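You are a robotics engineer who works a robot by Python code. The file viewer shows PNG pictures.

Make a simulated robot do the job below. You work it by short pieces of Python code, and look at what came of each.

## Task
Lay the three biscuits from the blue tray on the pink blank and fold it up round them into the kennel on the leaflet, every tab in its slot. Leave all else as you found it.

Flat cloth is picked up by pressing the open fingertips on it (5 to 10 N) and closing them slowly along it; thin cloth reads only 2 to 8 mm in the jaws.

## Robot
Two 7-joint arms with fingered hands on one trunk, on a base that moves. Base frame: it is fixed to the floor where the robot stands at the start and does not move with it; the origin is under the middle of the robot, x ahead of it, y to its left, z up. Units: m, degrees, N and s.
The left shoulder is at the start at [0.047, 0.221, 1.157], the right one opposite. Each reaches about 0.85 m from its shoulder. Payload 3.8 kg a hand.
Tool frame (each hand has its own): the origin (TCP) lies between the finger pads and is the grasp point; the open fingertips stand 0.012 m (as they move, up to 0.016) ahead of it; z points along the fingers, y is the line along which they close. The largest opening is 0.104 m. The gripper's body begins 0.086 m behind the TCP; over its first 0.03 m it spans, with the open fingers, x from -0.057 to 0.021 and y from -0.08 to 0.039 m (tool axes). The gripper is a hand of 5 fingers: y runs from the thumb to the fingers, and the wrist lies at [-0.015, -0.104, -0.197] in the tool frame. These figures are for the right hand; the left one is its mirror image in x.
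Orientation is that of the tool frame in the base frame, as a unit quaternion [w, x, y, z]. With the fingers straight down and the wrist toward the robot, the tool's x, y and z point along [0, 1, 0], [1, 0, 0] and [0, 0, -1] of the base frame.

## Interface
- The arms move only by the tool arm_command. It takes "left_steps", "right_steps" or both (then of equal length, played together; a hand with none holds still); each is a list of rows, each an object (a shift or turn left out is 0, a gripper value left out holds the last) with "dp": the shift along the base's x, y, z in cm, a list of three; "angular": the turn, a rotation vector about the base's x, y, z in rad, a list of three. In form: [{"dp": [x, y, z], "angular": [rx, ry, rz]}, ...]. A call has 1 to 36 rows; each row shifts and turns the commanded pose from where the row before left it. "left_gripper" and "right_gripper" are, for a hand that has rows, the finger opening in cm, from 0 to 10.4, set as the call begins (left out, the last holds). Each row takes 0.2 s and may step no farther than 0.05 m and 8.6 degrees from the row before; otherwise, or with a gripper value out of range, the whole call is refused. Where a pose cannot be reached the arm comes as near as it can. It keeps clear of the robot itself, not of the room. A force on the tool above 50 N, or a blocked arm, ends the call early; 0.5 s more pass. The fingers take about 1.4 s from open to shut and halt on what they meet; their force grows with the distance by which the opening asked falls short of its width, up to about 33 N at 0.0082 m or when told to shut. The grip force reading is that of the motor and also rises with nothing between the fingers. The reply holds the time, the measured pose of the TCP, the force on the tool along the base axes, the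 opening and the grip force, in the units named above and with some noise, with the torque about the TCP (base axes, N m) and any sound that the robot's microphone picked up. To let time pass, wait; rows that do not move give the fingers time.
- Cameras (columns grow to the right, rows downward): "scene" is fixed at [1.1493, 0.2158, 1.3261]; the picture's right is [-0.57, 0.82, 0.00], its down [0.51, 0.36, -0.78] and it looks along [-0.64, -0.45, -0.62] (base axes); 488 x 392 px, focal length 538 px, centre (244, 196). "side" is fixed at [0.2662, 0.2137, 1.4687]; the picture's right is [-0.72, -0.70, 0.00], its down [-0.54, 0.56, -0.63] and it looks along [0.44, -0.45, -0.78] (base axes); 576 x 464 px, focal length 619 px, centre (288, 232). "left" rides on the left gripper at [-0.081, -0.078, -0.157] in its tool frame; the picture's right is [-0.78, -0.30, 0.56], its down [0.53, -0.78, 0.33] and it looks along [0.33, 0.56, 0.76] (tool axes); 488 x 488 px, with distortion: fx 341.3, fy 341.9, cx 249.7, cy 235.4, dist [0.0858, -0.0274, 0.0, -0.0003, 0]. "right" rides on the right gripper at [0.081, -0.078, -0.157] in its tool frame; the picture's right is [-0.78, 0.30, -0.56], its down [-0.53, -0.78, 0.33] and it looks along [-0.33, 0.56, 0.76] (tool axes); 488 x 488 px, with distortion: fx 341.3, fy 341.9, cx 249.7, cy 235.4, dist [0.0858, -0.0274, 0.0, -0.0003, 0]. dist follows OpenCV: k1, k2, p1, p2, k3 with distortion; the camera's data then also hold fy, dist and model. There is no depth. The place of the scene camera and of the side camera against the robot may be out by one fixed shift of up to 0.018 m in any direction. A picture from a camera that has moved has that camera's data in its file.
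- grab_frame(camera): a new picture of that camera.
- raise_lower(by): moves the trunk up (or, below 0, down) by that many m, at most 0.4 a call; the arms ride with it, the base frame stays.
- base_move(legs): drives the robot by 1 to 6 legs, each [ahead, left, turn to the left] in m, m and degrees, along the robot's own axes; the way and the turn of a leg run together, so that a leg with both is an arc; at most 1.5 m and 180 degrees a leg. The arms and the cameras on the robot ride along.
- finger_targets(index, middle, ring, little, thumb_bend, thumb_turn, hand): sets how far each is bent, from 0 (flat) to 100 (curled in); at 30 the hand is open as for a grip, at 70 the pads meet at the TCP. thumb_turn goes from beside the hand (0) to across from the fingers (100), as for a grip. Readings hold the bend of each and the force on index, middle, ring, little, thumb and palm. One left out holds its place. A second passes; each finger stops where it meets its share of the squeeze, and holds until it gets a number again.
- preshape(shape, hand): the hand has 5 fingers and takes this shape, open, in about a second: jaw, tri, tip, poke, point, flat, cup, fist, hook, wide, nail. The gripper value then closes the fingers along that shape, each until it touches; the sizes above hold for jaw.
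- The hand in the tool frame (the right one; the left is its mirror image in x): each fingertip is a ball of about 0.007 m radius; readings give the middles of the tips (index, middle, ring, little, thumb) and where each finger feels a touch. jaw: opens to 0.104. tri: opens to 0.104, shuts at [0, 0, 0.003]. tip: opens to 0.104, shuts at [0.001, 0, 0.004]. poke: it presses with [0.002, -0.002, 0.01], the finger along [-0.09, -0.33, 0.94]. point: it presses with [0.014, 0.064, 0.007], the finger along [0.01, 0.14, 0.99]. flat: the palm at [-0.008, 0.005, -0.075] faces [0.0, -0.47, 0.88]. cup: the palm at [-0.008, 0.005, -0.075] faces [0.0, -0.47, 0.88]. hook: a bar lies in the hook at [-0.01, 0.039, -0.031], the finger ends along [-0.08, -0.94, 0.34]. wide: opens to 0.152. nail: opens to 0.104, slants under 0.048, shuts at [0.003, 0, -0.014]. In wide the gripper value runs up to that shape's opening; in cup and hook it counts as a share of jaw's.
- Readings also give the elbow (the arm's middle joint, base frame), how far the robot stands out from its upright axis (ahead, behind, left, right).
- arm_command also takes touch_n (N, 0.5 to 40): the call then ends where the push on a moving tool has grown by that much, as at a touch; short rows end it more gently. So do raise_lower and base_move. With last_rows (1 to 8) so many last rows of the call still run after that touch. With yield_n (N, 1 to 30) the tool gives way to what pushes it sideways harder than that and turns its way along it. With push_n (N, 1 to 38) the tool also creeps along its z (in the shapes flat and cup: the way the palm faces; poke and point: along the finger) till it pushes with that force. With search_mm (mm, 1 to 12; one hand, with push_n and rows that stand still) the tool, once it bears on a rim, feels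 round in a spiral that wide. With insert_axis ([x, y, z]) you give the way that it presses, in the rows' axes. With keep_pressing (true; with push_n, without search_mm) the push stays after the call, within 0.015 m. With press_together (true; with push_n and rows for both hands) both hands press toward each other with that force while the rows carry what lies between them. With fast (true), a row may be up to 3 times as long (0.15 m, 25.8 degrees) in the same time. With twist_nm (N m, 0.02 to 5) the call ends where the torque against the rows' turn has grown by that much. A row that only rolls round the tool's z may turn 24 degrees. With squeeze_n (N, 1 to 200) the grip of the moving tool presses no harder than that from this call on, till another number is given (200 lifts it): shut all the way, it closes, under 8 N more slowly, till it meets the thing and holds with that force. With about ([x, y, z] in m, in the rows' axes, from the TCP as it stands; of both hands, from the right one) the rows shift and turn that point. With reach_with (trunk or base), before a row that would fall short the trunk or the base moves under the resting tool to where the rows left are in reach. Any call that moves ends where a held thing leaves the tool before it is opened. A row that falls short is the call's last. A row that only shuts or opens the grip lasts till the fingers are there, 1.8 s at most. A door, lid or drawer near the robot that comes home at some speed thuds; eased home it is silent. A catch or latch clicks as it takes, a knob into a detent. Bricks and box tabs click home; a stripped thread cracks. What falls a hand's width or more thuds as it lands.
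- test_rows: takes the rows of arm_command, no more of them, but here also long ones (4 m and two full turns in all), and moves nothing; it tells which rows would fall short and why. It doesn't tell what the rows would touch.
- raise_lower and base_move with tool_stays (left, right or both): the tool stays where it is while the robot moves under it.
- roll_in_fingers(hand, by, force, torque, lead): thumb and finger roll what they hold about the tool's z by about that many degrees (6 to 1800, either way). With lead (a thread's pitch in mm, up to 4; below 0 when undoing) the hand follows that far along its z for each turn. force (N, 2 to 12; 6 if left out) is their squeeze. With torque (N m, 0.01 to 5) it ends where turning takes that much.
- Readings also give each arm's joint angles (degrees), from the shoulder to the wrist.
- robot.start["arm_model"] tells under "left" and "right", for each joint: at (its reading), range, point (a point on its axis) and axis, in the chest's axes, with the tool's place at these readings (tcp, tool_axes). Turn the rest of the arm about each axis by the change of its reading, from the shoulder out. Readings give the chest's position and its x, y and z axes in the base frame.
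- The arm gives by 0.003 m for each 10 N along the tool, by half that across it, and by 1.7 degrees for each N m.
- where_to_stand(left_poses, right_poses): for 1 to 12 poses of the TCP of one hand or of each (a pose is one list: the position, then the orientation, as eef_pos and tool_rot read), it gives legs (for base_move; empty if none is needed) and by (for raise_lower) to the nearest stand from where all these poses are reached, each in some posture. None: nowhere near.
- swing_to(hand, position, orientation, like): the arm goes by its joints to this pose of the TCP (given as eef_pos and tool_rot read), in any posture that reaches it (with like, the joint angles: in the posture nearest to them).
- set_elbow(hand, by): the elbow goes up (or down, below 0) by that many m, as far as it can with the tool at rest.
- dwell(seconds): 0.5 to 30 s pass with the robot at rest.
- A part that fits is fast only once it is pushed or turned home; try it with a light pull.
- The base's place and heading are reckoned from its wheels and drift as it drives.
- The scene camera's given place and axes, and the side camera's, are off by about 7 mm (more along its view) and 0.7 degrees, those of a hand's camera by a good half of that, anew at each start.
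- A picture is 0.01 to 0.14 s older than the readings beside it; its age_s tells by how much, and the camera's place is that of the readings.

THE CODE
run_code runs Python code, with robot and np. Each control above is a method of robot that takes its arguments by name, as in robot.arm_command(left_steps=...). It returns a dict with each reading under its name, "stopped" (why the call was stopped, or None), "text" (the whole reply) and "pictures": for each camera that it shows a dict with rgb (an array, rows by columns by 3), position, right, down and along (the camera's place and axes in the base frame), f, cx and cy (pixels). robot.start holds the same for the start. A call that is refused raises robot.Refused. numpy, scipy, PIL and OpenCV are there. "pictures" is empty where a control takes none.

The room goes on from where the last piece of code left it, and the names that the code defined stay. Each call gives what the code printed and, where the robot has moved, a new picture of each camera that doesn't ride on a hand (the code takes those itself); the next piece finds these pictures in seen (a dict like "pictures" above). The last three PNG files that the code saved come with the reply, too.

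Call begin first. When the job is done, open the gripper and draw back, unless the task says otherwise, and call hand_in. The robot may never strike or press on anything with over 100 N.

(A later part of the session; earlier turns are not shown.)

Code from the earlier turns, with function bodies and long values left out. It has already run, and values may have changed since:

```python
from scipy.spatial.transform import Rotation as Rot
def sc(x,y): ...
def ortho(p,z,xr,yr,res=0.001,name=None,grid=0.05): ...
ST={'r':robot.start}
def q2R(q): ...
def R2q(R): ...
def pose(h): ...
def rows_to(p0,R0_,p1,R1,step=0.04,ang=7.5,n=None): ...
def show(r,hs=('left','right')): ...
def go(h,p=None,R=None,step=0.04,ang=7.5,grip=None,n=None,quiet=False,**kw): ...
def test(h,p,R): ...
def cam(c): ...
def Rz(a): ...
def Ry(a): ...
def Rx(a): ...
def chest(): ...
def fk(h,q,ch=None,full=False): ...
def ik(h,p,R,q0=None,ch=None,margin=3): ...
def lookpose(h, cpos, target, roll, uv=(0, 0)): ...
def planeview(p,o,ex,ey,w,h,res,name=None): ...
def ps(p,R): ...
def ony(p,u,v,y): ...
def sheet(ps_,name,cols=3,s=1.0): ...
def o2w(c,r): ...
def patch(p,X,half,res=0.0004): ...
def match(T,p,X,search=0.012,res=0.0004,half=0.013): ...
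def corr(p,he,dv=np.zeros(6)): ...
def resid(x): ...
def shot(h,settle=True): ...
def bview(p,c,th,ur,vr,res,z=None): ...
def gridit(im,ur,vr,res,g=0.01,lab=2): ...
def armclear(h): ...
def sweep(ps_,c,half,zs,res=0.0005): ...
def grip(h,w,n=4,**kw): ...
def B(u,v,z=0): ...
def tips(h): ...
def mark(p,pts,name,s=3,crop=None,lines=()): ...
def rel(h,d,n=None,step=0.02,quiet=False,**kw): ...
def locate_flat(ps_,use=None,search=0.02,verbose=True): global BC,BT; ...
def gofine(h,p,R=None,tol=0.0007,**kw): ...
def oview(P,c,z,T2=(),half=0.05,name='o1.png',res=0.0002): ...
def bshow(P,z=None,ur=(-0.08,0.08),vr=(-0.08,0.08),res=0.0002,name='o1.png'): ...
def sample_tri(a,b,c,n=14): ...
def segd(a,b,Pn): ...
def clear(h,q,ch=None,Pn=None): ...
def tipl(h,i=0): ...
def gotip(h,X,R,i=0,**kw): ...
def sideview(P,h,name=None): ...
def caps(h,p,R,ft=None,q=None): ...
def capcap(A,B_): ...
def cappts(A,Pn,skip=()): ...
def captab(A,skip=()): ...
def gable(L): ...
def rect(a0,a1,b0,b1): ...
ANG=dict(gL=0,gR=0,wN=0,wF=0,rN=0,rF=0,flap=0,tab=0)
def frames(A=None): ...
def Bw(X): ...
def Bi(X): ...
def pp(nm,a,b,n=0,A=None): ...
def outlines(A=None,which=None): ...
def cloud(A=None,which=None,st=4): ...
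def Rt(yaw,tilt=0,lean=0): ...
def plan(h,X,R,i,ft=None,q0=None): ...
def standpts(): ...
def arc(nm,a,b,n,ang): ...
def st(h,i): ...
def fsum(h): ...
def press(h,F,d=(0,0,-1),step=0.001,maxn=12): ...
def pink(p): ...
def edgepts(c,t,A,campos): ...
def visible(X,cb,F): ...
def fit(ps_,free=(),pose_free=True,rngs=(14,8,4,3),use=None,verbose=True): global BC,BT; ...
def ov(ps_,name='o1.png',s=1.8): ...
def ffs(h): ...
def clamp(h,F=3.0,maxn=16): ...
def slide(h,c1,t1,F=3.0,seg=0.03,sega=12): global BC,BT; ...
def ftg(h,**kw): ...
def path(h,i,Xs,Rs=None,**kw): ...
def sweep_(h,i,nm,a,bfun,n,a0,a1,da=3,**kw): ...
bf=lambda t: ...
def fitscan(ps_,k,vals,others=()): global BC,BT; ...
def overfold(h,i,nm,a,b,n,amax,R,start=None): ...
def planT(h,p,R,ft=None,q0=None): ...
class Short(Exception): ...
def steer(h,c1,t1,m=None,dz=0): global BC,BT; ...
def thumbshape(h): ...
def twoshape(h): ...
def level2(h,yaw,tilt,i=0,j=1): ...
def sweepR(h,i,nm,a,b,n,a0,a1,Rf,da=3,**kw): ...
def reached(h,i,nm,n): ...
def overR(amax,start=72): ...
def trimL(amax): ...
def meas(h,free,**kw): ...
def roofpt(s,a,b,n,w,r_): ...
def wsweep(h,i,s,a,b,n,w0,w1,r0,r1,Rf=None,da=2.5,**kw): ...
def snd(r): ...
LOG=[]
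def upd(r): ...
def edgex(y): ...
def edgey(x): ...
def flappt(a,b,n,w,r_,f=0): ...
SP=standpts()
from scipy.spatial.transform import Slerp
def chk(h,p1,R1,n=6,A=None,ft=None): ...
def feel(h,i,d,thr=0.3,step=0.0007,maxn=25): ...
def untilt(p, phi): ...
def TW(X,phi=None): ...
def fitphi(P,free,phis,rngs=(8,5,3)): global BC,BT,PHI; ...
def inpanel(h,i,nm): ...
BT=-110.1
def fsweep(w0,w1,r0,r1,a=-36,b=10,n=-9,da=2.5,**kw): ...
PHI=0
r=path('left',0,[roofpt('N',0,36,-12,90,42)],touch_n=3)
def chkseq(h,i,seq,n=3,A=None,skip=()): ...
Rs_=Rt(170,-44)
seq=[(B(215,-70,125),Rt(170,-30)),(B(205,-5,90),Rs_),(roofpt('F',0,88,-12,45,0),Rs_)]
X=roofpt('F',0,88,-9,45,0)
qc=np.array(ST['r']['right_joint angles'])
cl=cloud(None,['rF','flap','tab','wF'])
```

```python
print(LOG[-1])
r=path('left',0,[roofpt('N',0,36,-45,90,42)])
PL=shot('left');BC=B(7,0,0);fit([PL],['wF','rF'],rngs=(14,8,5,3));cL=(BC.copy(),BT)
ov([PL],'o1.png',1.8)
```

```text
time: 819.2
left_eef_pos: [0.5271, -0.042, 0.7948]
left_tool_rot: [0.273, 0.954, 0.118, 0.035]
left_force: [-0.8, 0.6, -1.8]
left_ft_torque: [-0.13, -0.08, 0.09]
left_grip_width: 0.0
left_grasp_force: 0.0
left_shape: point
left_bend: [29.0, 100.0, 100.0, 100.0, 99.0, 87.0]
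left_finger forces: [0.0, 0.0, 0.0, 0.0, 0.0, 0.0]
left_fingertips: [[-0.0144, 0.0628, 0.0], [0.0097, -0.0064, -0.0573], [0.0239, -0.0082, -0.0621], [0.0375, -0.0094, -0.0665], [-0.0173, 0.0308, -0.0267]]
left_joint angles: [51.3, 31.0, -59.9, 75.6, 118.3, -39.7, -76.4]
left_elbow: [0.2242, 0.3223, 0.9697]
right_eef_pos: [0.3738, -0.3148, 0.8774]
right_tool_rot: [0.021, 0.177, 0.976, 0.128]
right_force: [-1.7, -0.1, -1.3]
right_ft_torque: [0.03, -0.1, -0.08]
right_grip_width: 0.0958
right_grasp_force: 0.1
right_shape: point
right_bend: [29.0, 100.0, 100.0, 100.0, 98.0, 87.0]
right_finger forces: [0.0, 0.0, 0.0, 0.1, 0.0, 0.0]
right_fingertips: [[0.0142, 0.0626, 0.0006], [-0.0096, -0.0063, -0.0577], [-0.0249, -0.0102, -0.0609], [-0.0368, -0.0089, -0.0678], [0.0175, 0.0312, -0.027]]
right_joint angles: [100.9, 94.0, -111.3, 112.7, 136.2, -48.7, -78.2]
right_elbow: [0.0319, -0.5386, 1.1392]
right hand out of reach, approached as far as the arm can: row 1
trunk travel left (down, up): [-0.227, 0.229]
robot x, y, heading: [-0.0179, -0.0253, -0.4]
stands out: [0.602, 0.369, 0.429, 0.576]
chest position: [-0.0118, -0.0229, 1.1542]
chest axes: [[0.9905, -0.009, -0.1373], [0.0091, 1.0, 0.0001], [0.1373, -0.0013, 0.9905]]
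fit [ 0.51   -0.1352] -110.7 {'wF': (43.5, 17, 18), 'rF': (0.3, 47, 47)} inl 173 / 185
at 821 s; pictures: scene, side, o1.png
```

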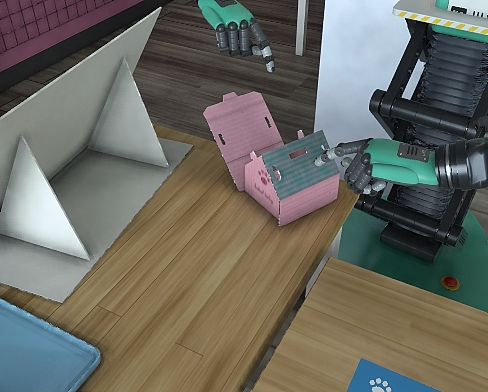

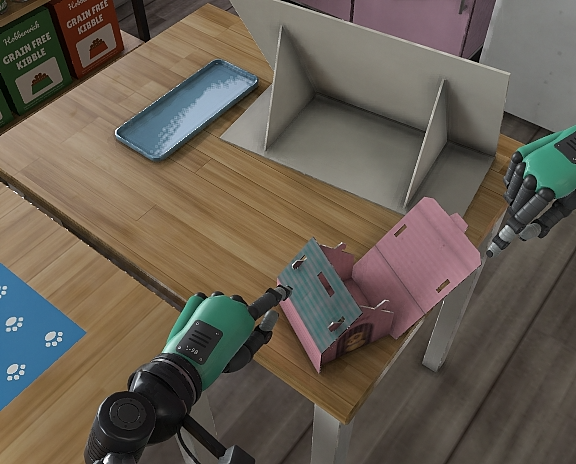

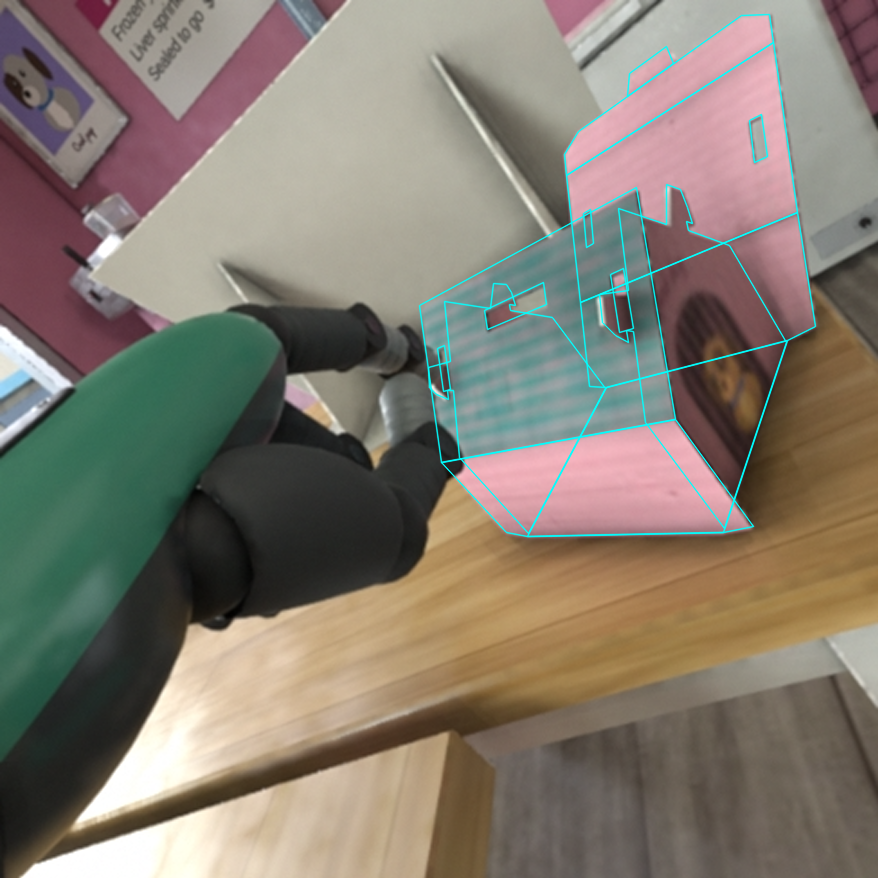

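```python
def testseq(h,i,seq):
    p0,R0=pose(h);rows=[]
    for X,R1 in seq:
        p1=np.array(X)-R1@tipl(h,i);rows+=rows_to(p0,R0,p1,R1,0.04,7.5);p0,R0=p1,R1
    r=robot.test_rows(**{h+'_steps':rows[:36]});print(len(rows),r['text'])
def chkq(h,q1,n=8,A=None):
    qa=np.array(ST['r'][h+'_joint angles']);cl=cloud(A);o='left' if h=='right' else 'right';po,Ro=pose(o);CO=caps(o,po,Ro,q=np.array(ST['r'][o+'_joint angles']))
    for t in np.linspace(0,1,n+1):
        q=qa+(np.array(q1)-qa)*t;p,R=fk(h,q)[:2];C=caps(h,p,R,None,q)
        print(round(t,2),p.round(3),'box',cappts(C,cl),'stand',cappts(C,SP),'other',capcap(C,CO)[0],'tab',captab(C))
Rs_=Rt(163,-44)
seq=[(B(215,-70,125),Rt(165,-30)),(B(205,-15,90),Rs_),(roofpt('F',0,88,-12,44,0),Rs_)]
testseq('right',0,seq+[(roofpt('F',0,66,-8.5,90,9),Rt(170,-36)),(roofpt('F',0,64,-8.5,90,46),Rt(172,-28))])
for q0 in ([0,60,-15,90,150,-45,-110],[45,75,-75,90,10,45,50]):
    P=plan('right',B(235,-50,130),Rt(165,-40),0,None,np.array(q0));print(P['e'],P['q'].round())
    chkq('right',P['q'])
```

```text
12 right hand would fall short: row 4, 5, 6, 7 (row 4: joint 3, 5 at its end (1 is at the shoulder); short by 0.026 m and 5.0 degrees; another posture of the arm reaches the last pose; with reach_with the robot looks for a place from which the rows are in reach)
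right fingertips at the last pose, as now bent (base frame): [[0.504, -0.15, 0.847], [0.483, -0.238, 0.865], [0.494, -0.25, 0.868], [0.503, -0.257, 0.873], [0.481, -0.183, 0.857]]
0.0 [ -32.   59.   21.   95.  149.  -59. -104.]
0.0 [ 0.376 -0.314  0.881] box (0.047, 'index') stand (0.089, 'palm') other 0.226 tab (0.15, 'index')
0.12 [ 0.385 -0.298  0.88 ] box (0.053, 'index') stand (0.075, 'wrist') other 0.211 tab (0.15, 'index')
0.25 [ 0.392 -0.274  0.878] box (0.051, 'ring') stand (0.063, 'wrist') other 0.193 tab (0.151, 'index')
0.38 [ 0.398 -0.252  0.876] box (0.049, 'middle') stand (0.058, 'wrist') other 0.178 tab (0.153, 'index')
0.5 [ 0.402 -0.239  0.873] box (0.041, 'thumbbase') stand (0.058, 'wrist') other 0.17 tab (0.148, 'thumbbase')
0.62 [ 0.404 -0.243  0.868] box (0.034, 'thumbbase') stand (0.067, 'wrist') other 0.171 tab (0.137, 'thumbbase')
0.75 [ 0.402 -0.268  0.858] box (0.025, 'little') stand (0.083, 'wrist') other 0.186 tab (0.122, 'thumbbase')
0.88 [ 0.391 -0.316  0.845] box (0.029, 'index') stand (0.096, 'knuck') other 0.226 tab (0.106, 'thumbbase')
1.0 [ 0.363 -0.385  0.831] box (0.06, 'index') stand (0.107, 'knuck') other 0.293 tab (0.093, 'thumbbase')
0.0 [ 41.  94. -81.  95.  19.  55.  41.]
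0.0 [ 0.376 -0.314  0.881] box (0.047, 'index') stand (0.089, 'palm') other 0.226 tab (0.15, 'index')
0.12 [ 0.408 -0.369  0.843] box (0.006, 'index') stand (0.064, 'knuck') other 0.245 tab (0.103, 'index')
0.25 [ 0.436 -0.421  0.825] box (0.053, 'indexp') stand (0.028, 'knuck') other 0.286 tab (0.083, 'index')
0.38 [ 0.46  -0.459  0.823] box (0.089, 'indexp') stand (0.004, 'littlep') other 0.322 tab (0.085, 'index')
0.5 [ 0.477 -0.477  0.832] box (0.112, 'indexp') stand (-0.001, 'ringp') other 0.342 tab (0.102, 'index')
0.62 [ 0.48  -0.472  0.843] box (0.112, 'index') stand (0.001, 'ringp') other 0.341 tab (0.113, 'thumbbase')
0.75 [ 0.465 -0.448  0.848] box (0.087, 'index') stand (0.009, 'littlep') other 0.318 tab (0.112, 'thumbbase')
0.88 [ 0.427 -0.415  0.844] box (0.058, 'index') stand (0.047, 'littlep') other 0.294 tab (0.105, 'thumbbase')
1.0 [ 0.363 -0.385  0.831] box (0.06, 'index') stand (0.107, 'knuck') other 0.293 tab (0.093, 'thumbbase')
at 821 s; pictures: scene, side
```

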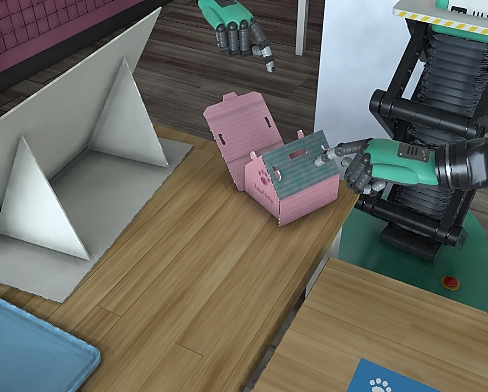

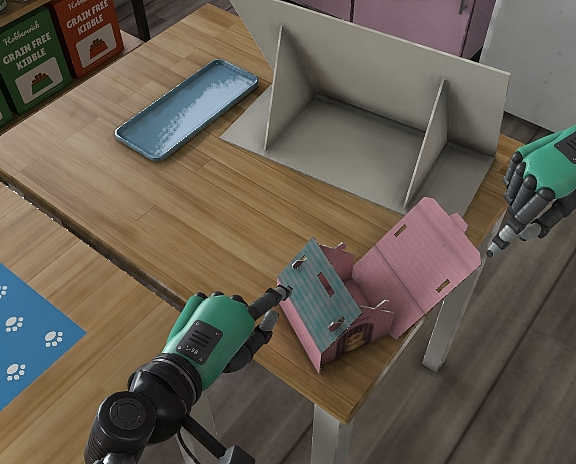

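```python
Rc=pose('right')[1]
seq=[(B(150,-75,185),Rc),(B(40,-30,190),Rt(165,-15)),(B(-10,0,185),Rt(160,-15))]
chkseq('right',0,seq);testseq('right',0,seq)
```

```text
0.33 e 0.0 box (0.055, 'index') stand (0.087, 'palm') other (0.226, 'index', 'index') tab (0.159, 'index') [  98.   93. -109.  112.  137.  -49.  -78.]
0.67 e 0.0 box (0.065, 'index') stand (0.086, 'palm') other (0.227, 'index', 'index') tab (0.169, 'index') [  99.   94. -108.  113.  136.  -50.  -76.]
1.0 e 0.0 box (0.074, 'index') stand (0.085, 'palm') other (0.228, 'index', 'index') tab (0.179, 'index') [ 100.   94. -107.  113.  135.  -51.  -74.]
0.33 e 0.0 box (0.082, 'middle') stand (0.084, 'palm') other (0.191, 'index', 'index') tab (0.18, 'index') [ 100.   90. -107.  116.  130.  -42.  -64.]
0.67 e 0.0 box (0.086, 'middle') stand (0.084, 'wrist') other (0.155, 'index', 'index') tab (0.182, 'index') [ 100.   86. -107.  118.  122.  -35.  -51.]
1.0 e 0.0 box (0.082, 'index') stand (0.093, 'wrist') other (0.118, 'index', 'indexp') tab (0.184, 'index') [ 102.   80. -109.  119.  110.  -29.  -33.]
0.33 e 0.0 box (0.074, 'index') stand (0.096, 'wrist') other (0.101, 'index', 'indexp') tab (0.182, 'index') [ 103.   76. -110.  117.  105.  -26.  -26.]
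0.67 e 0.0 box (0.068, 'index') stand (0.099, 'wrist') other (0.084, 'index', 'indexp') tab (0.18, 'index') [ 103.   73. -111.  116.  100.  -24.  -19.]
1.0 e 0.0 box (0.066, 'index') stand (0.104, 'wrist') other (0.068, 'index', 'indexp') tab (0.179, 'index') [ 104.   69. -112.  114.   94.  -23.  -11.]
6 every row is in reach
right fingertips at the last pose, as now bent (base frame): [[0.512, -0.126, 0.926], [0.477, -0.203, 0.964], [0.486, -0.216, 0.968], [0.495, -0.224, 0.973], [0.485, -0.151, 0.944]]
at 821 s; pictures: scene, side
```

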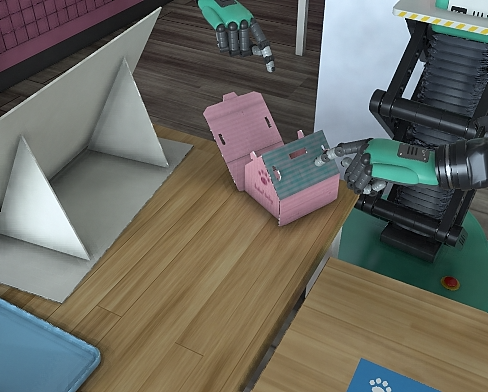

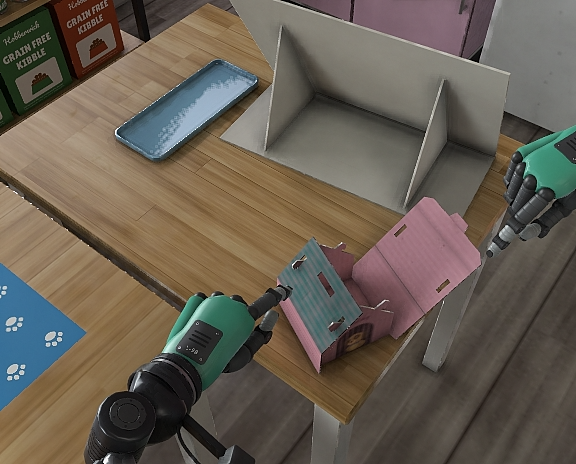

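```python
def runseq(h,i,seq,step=0.015,ang=4,**kw):
    for X,R1 in seq:
        r=gotip(h,X,R1,i,step=step,ang=ang,quiet=True,**kw)
        if r.get('stopped'): print('STOP',r['stopped']);break
    print(h,Bi(tips(h)[i]).round(1),r[h+'_joint angles'],r[h+'_elbow']);return r
runseq('right',0,seq,touch_n=4)
try:
    r=upd(robot.set_elbow(hand='right',by=-0.13))
except Short as e: print(e)
r=ST['r'];print(r['right_elbow'],r['right_joint angles'],r['chest position'])
Rs_=Rt(163,-44)
seq=[(B(120,-40,185),Rt(165,-22)),(B(215,-60,150),Rt(165,-30)),(B(205,-15,90),Rs_),(roofpt('F',0,88,-12,44,0),Rs_)]
chkseq('right',0,seq,n=2)
testseq('right',0,seq+[(roofpt('F',0,66,-8.5,90,9),Rt(170,-36)),(roofpt('F',0,64,-8.5,90,46),Rt(172,-28))])
```

```text
right [ -9.6  -1.4 185. ] [105.5, 68.8, -113.1, 114.3, 95.8, -23.4, -11.4] [0.1553, -0.5093, 1.1647]
[0.1289, -0.4907, 1.0335] [39.4, 60.1, -36.6, 114.3, 78.0, -48.6, -13.8] [-0.0124, -0.0229, 1.1614]
0.5 e 0.0 box (0.077, 'thumbbase') stand (0.082, 'wrist') other (0.13, 'index', 'index') tab (0.179, 'index') [ 24.  78. -29. 118. 102. -35. -33.]
1.0 e 0.0 box (0.071, 'middle') stand (0.084, 'palm') other (0.192, 'index', 'index') tab (0.179, 'index') [ 35.  97. -50. 119. 150. -27. -79.]
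0.5 e 0.0 box (0.05, 'index') stand (0.085, 'knuck') other (0.233, 'index', 'index') tab (0.159, 'thumbbase') [ 71. 100. -92. 115. 163. -34. -99.]
1.0 e 0.0 box (0.053, 'index') stand (0.103, 'knuck') other (0.278, 'index', 'index') tab (0.133, 'thumbbase') [ 102.  105. -125.  109.  163.  -44. -106.]
0.5 e 0.023 box (0.033, 'index') stand (0.094, 'knuck') other (0.266, 'index', 'index') tab (0.089, 'thumbbase') [ 124.  108. -146.  105.  163.  -44. -110.]
1.0 e 0.068 box (0.031, 'index') stand (0.088, 'knuck') other (0.26, 'index', 'index') tab (0.045, 'thumbbase') [ 124.  110. -146.  106.  163.  -43. -111.]
0.5 e 0.073 box (0.016, 'index') stand (0.085, 'knuck') other (0.241, 'index', 'index') tab (0.046, 'thumbbase') [ 124.  108. -146.  108.  163.  -39. -110.]
1.0 e 0.079 box (0.002, 'index') stand (0.086, 'knuck') other (0.221, 'index', 'index') tab (0.046, 'thumbbase') [ 124.  106. -146.  110.  163.  -36. -108.]
17 every row is in reach
right fingertips at the last pose, as now bent (base frame): [[0.505, -0.15, 0.848], [0.483, -0.238, 0.865], [0.494, -0.25, 0.869], [0.504, -0.257, 0.873], [0.482, -0.183, 0.857]]
at 832 s; pictures: scene, side
```

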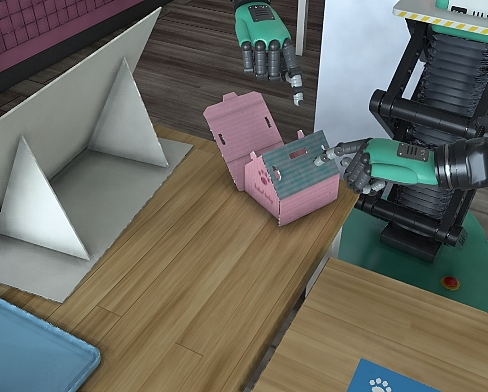

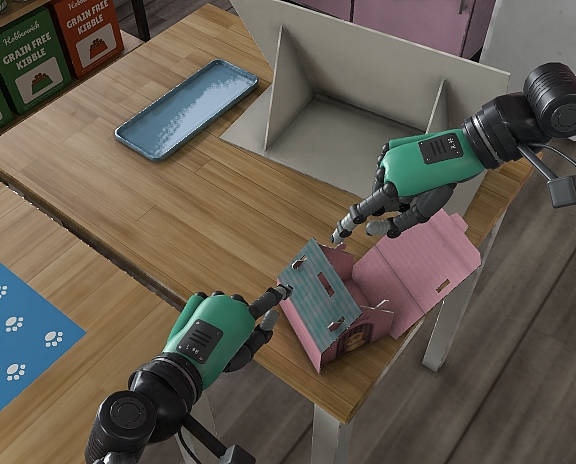

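```python
def lowel(h,by):
    try: upd(robot.set_elbow(hand=h,by=by))
    except Short as e: print(e)
    r=ST['r'];print('elbow',r[h+'_elbow'],r[h+'_joint angles'],r['chest position'])
r=runseq('right',0,[(B(55,-20,185),Rt(163,-20))],touch_n=4)
if r['right_joint angles'][1]>62: lowel('right',-0.04)
r=runseq('right',0,seq[:1],touch_n=4)
if r['right_joint angles'][1]>70: lowel('right',-0.04)
r=runseq('right',0,seq[1:2],touch_n=4)
if r['right_joint angles'][1]>70: lowel('right',-0.04)
chkseq('right',0,seq[2:],n=2)
testseq('right',0,seq[2:]+[(roofpt('F',0,66,-8.5,90,9),Rt(170,-36)),(roofpt('F',0,64,-8.5,90,46),Rt(172,-28))])
```

```text
right [ 54.8 -19.7 185.2] [22.2, 77.3, -27.0, 118.4, 101.9, -33.5, -35.0] [0.0648, -0.5265, 1.0874]
elbow [0.0578, -0.5185, 1.0563] [12.2, 69.7, -13.8, 118.0, 96.5, -40.3, -34.9] [-0.0134, -0.0232, 1.1628]
right [120.2 -40.1 184.4] [-19.1, 67.5, 18.0, 118.4, 110.6, -46.2, -52.5] [-0.0024, -0.5174, 1.0539]
right [215.  -60.6 152.8] [-28.2, 48.7, 31.7, 108.4, 119.6, -63.0, -77.2] [-0.0648, -0.4724, 0.9941]
0.5 e 0.0 box (0.033, 'index') stand (0.093, 'knuck') other (0.267, 'index', 'index') tab (0.091, 'thumbbase') [-18.  43.  23.  98. 122. -65. -87.]
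1.0 e 0.0 box (0.031, 'index') stand (0.088, 'knuck') other (0.26, 'index', 'index') tab (0.045, 'thumbbase') [ -8.  37.  17.  84. 124. -69. -97.]
0.5 e 0.0 box (0.016, 'index') stand (0.085, 'knuck') other (0.241, 'index', 'index') tab (0.046, 'thumbbase') [ -6.  37.  14.  85. 123. -67. -95.]
1.0 e 0.0 box (0.002, 'index') stand (0.086, 'knuck') other (0.221, 'index', 'index') tab (0.046, 'thumbbase') [ -3.  36.  12.  85. 121. -65. -94.]
10 every row is in reach
right fingertips at the last pose, as now bent (base frame): [[0.505, -0.15, 0.845], [0.484, -0.238, 0.863], [0.495, -0.25, 0.866], [0.505, -0.257, 0.871], [0.483, -0.183, 0.854]]
at 844 s; pictures: scene, side
```

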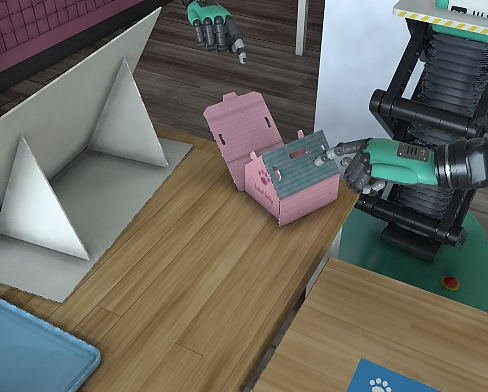

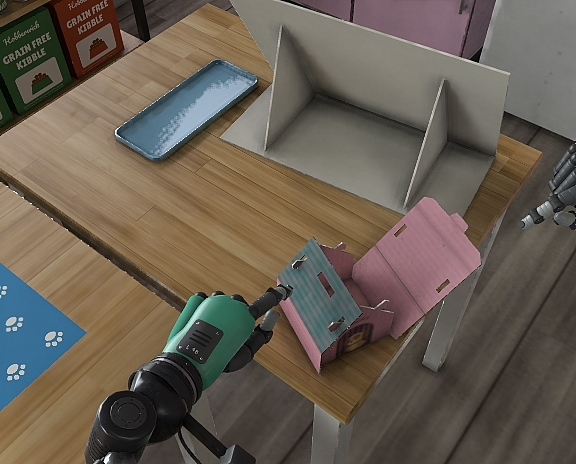

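```python
Rs_=Rt(168,-50)
runseq('right',0,[(B(205,-10,85),Rs_),(roofpt('F',0,84,-22,44,0),Rs_)],touch_n=3)
PL=shot('left');fit([PL],['wF','rF'],rngs=(8,5,3));cL=(BC.copy(),BT)
r=path('left',0,[roofpt('N',0,36,n,90,42) for n in (-30,-20,-11.5)],touch_n=3)
nN=roofpt('N',0,40,10,90,42)-roofpt('N',0,40,0,90,42)
feel('left',0,nN,thr=0.2,step=0.0005)
PL=shot('left');PR=shot('right')
fit([PL],['wF','rF'],rngs=(8,5,3));cL=(BC.copy(),BT)
ov([PR,PL],'o1.png',1.8)
```

```text
right [172.2  -1.5  80.8] [4.6, 35.3, 7.6, 71.3, 127.0, -74.6, -103.4] [0.0419, -0.4152, 0.9171]
fit [ 0.5103 -0.1358] -110.84 {'wF': (44.8, 18, 18), 'rF': (-1.1, 47, 47)} inl 181 / 189
feel 8 left tip [-36.7  -1.4  88. ] F(u,v,z) [-0.5 -0.4  0.5] ff [0.3, 0.0, 0.0, 0.0, 0.0, 0.0] 
fit [ 0.5105 -0.1383] -111.13 {'wF': (44.6, 17, 18), 'rF': (-0.1, 43, 43)} inl 159 / 168
at 858 s; pictures: scene, side, o1.png
```

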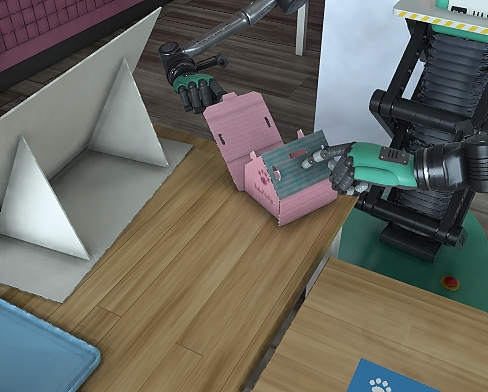

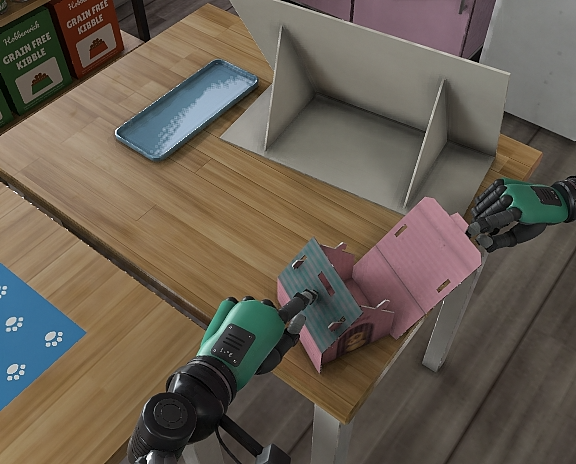

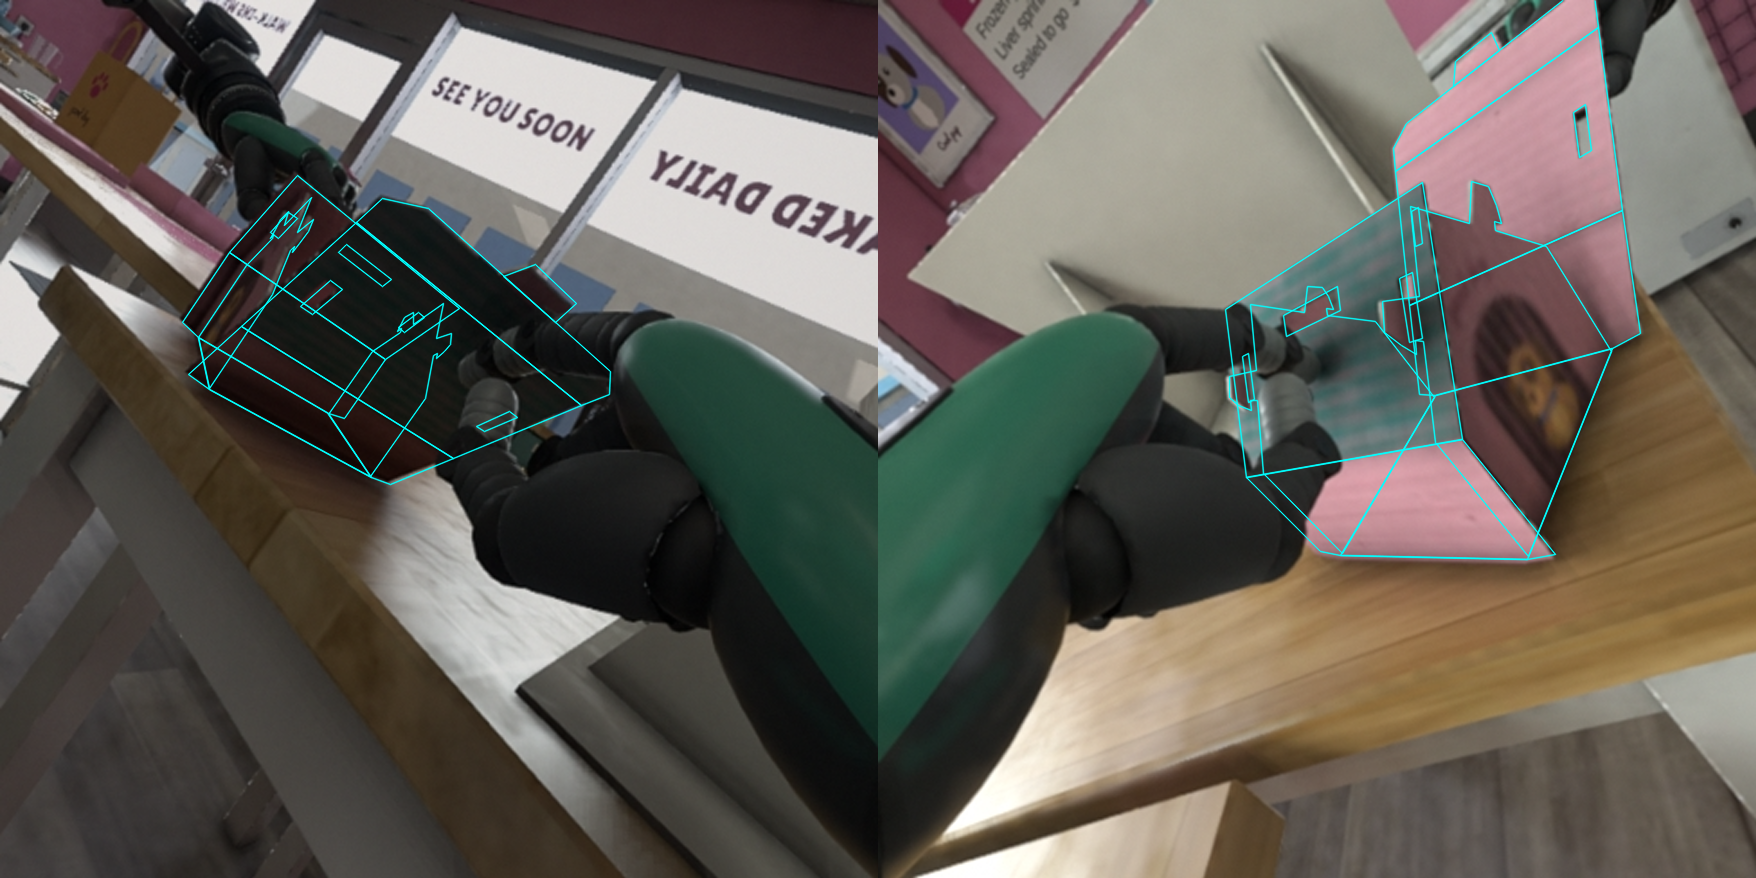

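```python
Xs=[];Rs=[]
for t in np.linspace(0,1,19):
    Xs.append(roofpt('F',0,84-16*t,-8.5,43+45*t,min(8,14*t)));Rs.append(Rt(168+2*t,-50+12*t))
r=path('right',0,Xs,Rs,touch_n=4);st('right',0);st('left',0)
PL=shot('left');PR=shot('right');ANG.update(wF=88,rF=8)
fitphi(PL,['wF','rF'],[0,1,2,3],rngs=(10,6,4,3))
ov([untilt(PR,PHI),untilt(PL,PHI)],'o1.png',1.8)
```

```text
right tip [ 58.7   1.3 122.7] F(u,v,z) [ 0.7  0.1 -0.6] ff [0.3, 0.0, 0.0, 0.1, 0.0, 0.1] 
left tip [-39.   -2.6  87.7] F(u,v,z) [-0.5 -0.2  0.6] ff [0.5, 0.0, 0.0, 0.0, 0.0, 0.0] 
phi 1 [123, 136, 103, 87] fit [ 0.5099 -0.137 ] -110.67 {'wF': (87.9, 11, 15), 'rF': (5.1, 51, 53)} inl 136 / 166
at 864 s; pictures: scene, side, o1.png
```

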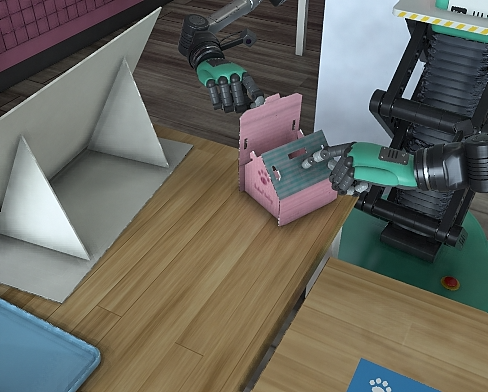

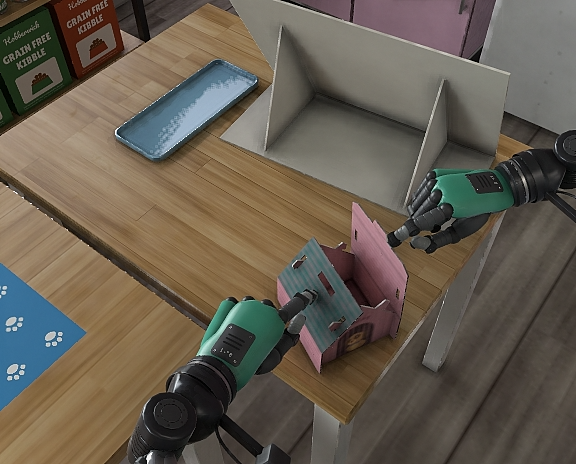

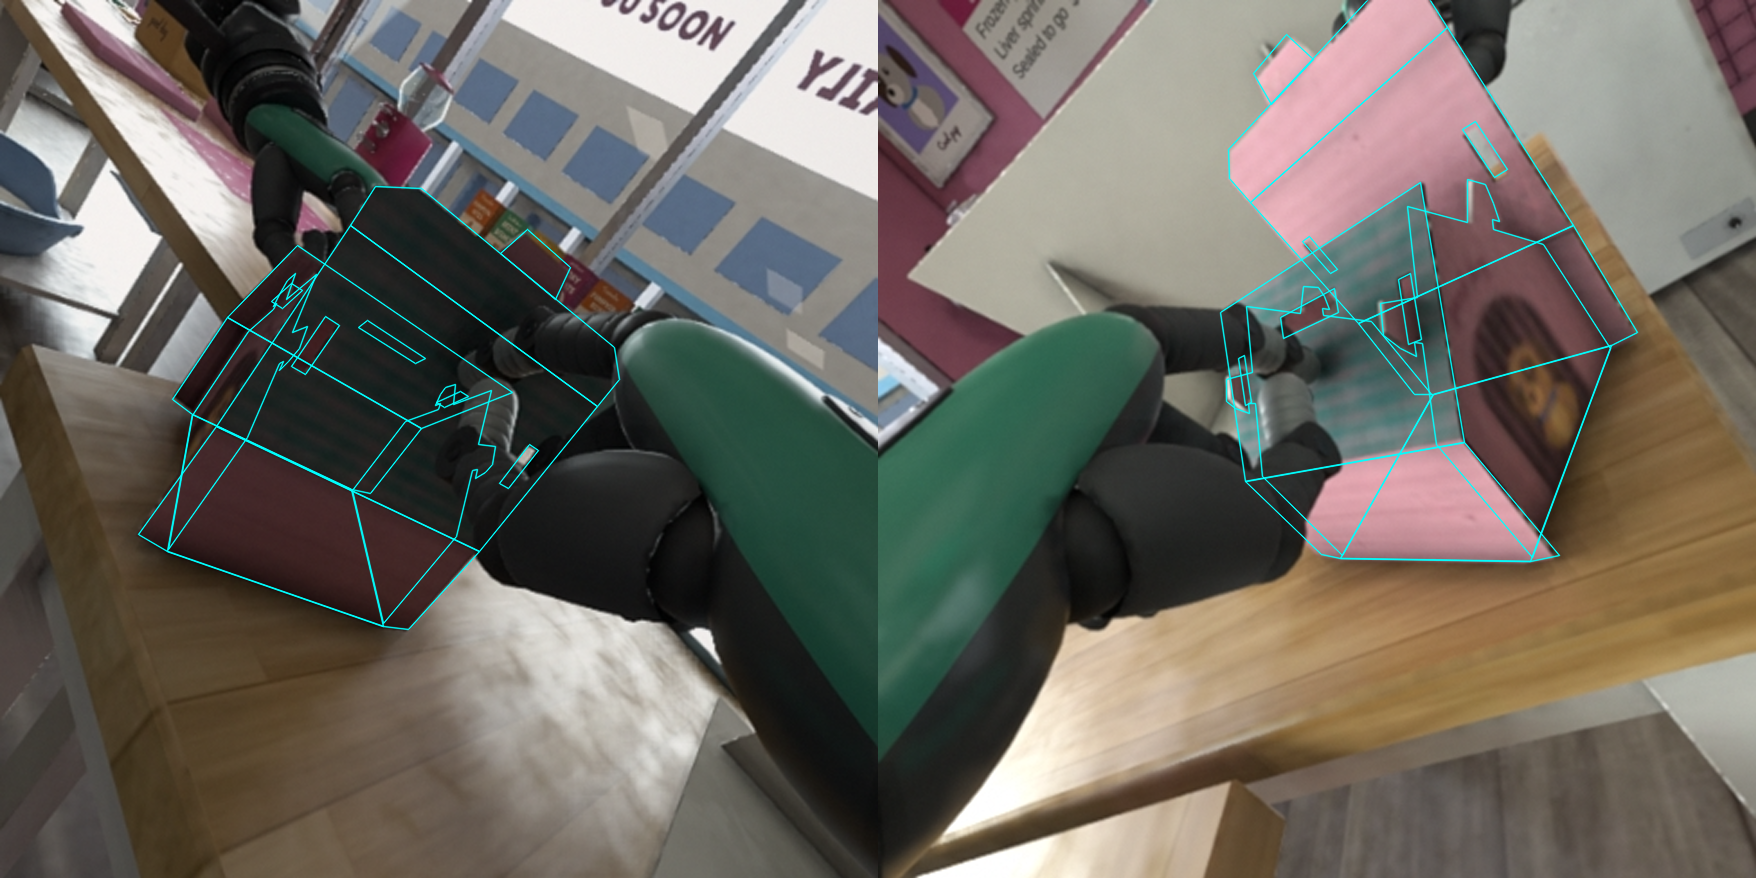

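```python
PHI=0;BC,BT=cL[0].copy(),cL[1];BC=B(-1,0,0)
Xs=[];Rs=[]
for t in np.linspace(0,1,15)[1:]:
    Xs.append(roofpt('F',0,68-2*t,-8.0,min(90,88+8*t),8+23*t));Rs.append(Rt(170,-38+14*t))
r=path('right',0,Xs,Rs,touch_n=4);st('right',0);st('left',0)
PL=shot('left');PR=shot('right');ANG.update(wF=90,rF=31)
sheet([PR,PL],'s.png',2,1.9)
mark(cam('side'),[],'m2.png',7,(270,200,410,340));
```

```text
right tip [ 26.6   0.1 118.1] F(u,v,z) [1.  0.4 1.5] ff [1.3, 0.0, 0.1, 0.1, 0.1, 0.0] 
left tip [-37.9  -2.7  87.9] F(u,v,z) [-0.6 -0.  -0.2] ff [0.9, 0.0, 0.0, 0.0, 0.0, 0.0]
at 869 s; pictures: scene, side, s.png, m2.png
```

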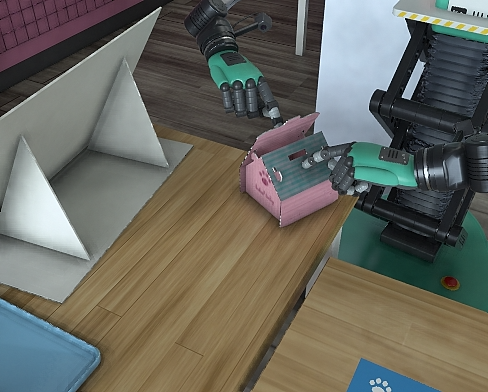

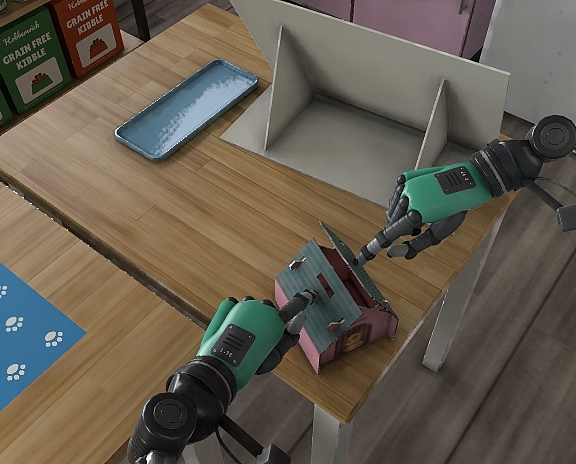

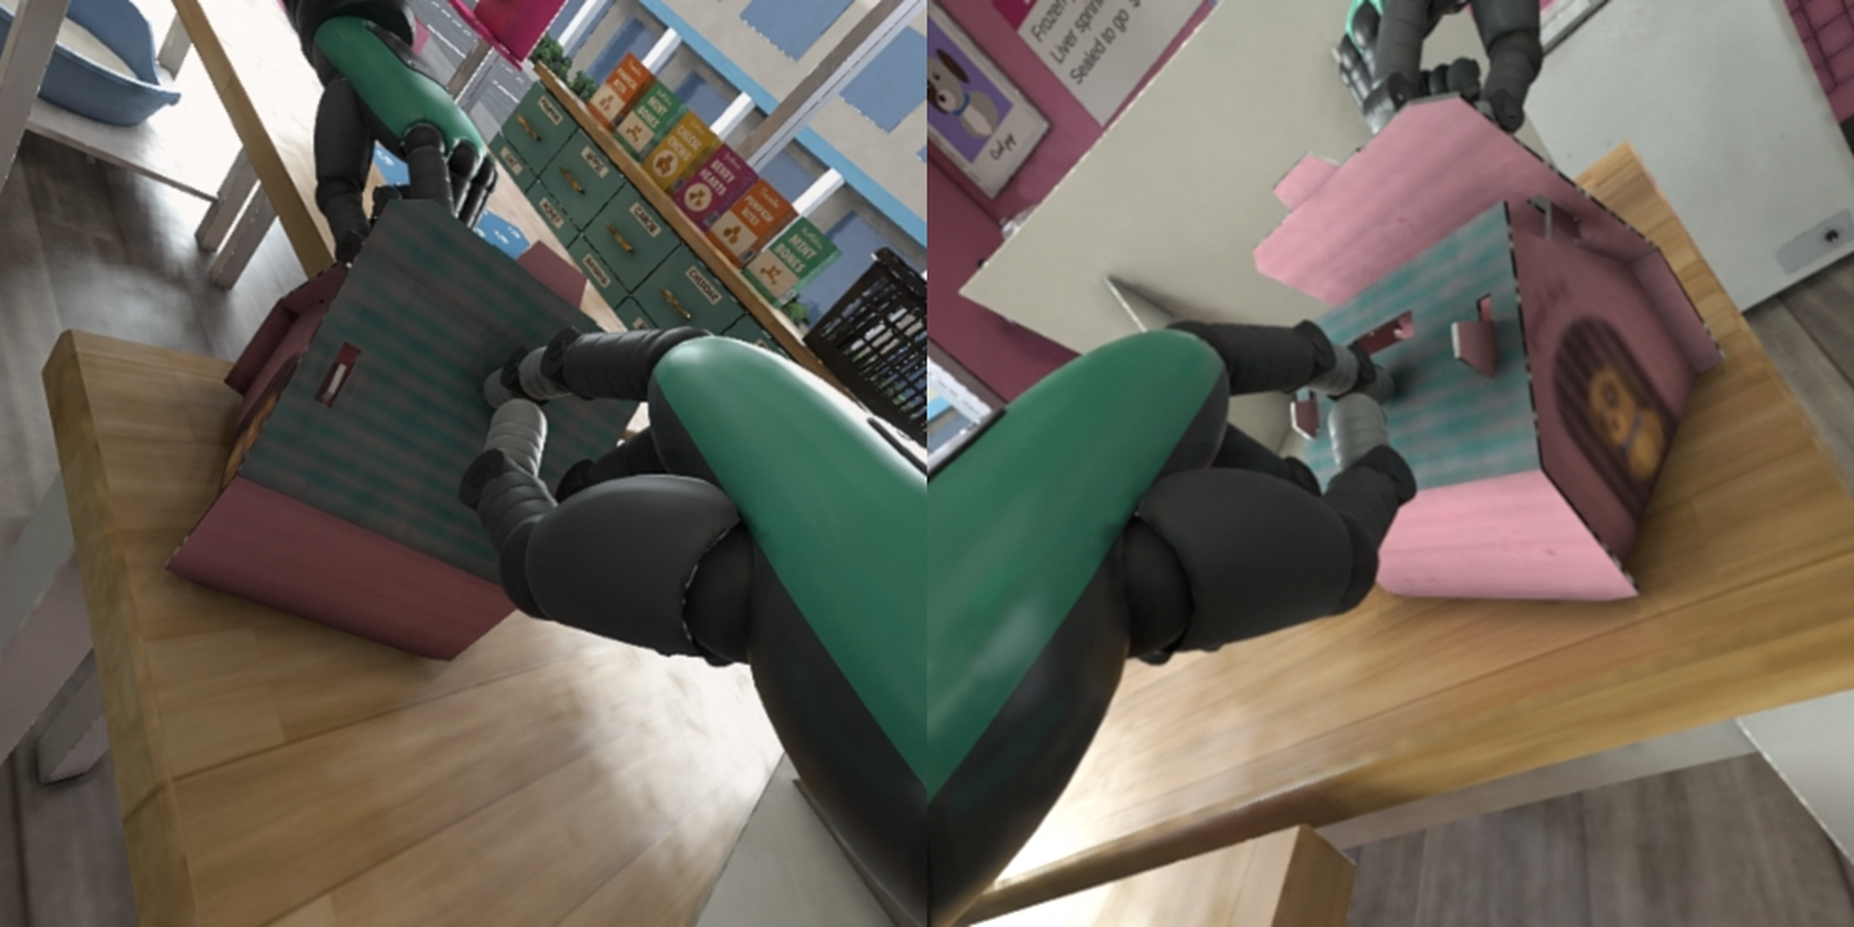

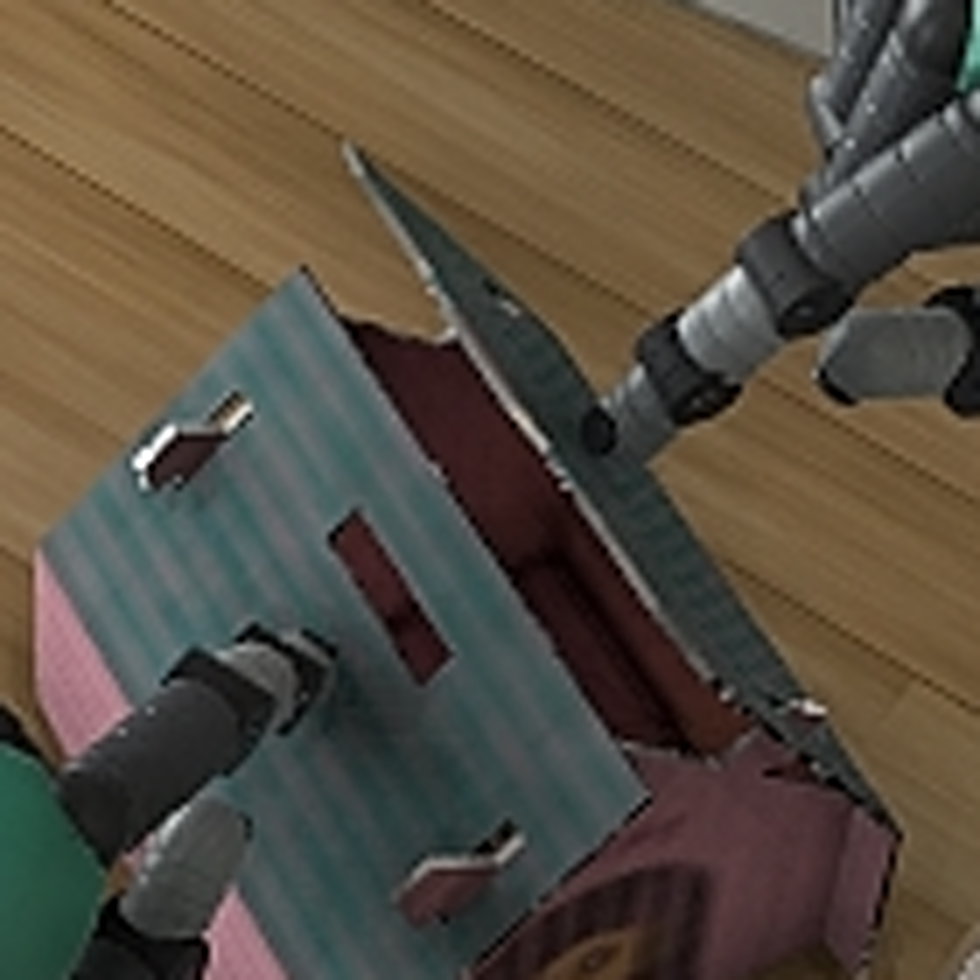

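```python
prev=31
for r1 in [33,35,37,39,41,43,45,47,49,51]:
    r=wsweep('right',0,'F',0,66,-8.0,90,90,prev,r1,da=0.6);prev=r1
    print(r1,end=' ');st('right',0);print('      ',end='');st('left',0)
    if ST['r']['right_finger forces'][0]>6: break
PL=shot('left');PR=shot('right')
sheet([PR,PL],'s.png',2,1.9)
mark(cam('side'),[],'m2.png',7,(270,200,410,340));
```

```text
33 right tip [ 26.5   0.8 114.2] F(u,v,z) [ 0.5  0.7 -0.3] ff [1.4, 0.0, 0.0, 0.0, 0.0, 0.0] 
      left tip [-39.2  -2.9  87.8] F(u,v,z) [0.2 0.4 0.5] ff [0.8, 0.0, 0.1, 0.0, 0.0, 0.1] 
35 right tip [ 24.3   0.4 113.2] F(u,v,z) [1.2 0.2 1.2] ff [1.4, 0.0, 0.1, 0.0, 0.0, 0.0] 
      left tip [-37.2  -1.8  87.6] F(u,v,z) [-1.6 -1.1  1.3] ff [1.2, 0.0, 0.1, 0.0, 0.1, 0.1] 
37 right tip [ 22.2  -1.2 112.6] F(u,v,z) [2.  0.2 0.7] ff [1.5, 0.0, 0.0, 0.0, 0.0, 0.0] 
      left tip [-38.8  -2.5  89.5] F(u,v,z) [-1.1  0.   0.9] ff [1.5, 0.0, 0.0, 0.0, 0.0, 0.0] 
39 right tip [ 17.9   0.1 112.6] F(u,v,z) [1.2 0.2 0.1] ff [1.6, 0.1, 0.1, 0.0, 0.1, 0.0] 
      left tip [-39.3  -2.5  89. ] F(u,v,z) [-0.8 -0.3  1. ] ff [1.7, 0.0, 0.1, 0.1, 0.1, 0.1] 
41 right tip [ 15.6   0.3 112. ] F(u,v,z) [ 1.5 -0.1 -0.3] ff [1.1, 0.0, 0.0, 0.0, 0.0, 0.0] 
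      left tip [-39.1  -2.1  88.1] F(u,v,z) [-1.2 -0.5  1.3] ff [1.9, 0.0, 0.1, 0.0, 0.0, 0.0] 
43 right tip [ 16.2  -0.1 108.8] F(u,v,z) [ 0.4 -0.2  0.7] ff [0.9, 0.0, 0.0, 0.1, 0.0, 0.0] 
      left tip [-39.1  -2.1  88. ] F(u,v,z) [-1.8  0.3  1.2] ff [1.7, 0.0, 0.0, 0.0, 0.1, 0.1] 
45 right tip [ 16.9   0.9 106.2] F(u,v,z) [ 0.1 -0.5  0.9] ff [0.9, 0.0, 0.0, 0.1, 0.0, 0.0] 
      left tip [-39.   -2.1  88. ] F(u,v,z) [-1.5  1.2  1. ] ff [1.5, 0.0, 0.0, 0.0, 0.0, 0.0] 
47 right tip [ 12.5   0.5 107.1] F(u,v,z) [1.1 0.7 0.6] ff [0.9, 0.0, 0.0, 0.0, 0.0, 0.0] 
      left tip [-38.7  -2.   88.1] F(u,v,z) [-1.5  0.2  1.3] ff [1.3, 0.1, 0.1, 0.1, 0.0, 0.0] 
49 right tip [  8.6  -1.2 108. ] F(u,v,z) [ 2.6 -0.2  2. ] ff [3.5, 0.0, 0.1, 0.0, 0.0, 0.1] 
      left tip [-39.5  -1.5  87.2] F(u,v,z) [-1.9  0.5  0.3] ff [2.2, 0.0, 0.0, 0.1, 0.1, 0.1] 
51 right tip [  8.9  -0.4 107.7] F(u,v,z) [ 5.3 -1.7  5.4] ff [8.1, 0.1, 0.1, 0.0, 0.0, 0.0] 
      left tip [-40.   -1.5  87.3] F(u,v,z) [-3.2 -0.3  2.5] ff [3.1, 0.0, 0.0, 0.0, 0.1, 0.1]
at 878 s; pictures: scene, side, s.png, m2.png
```

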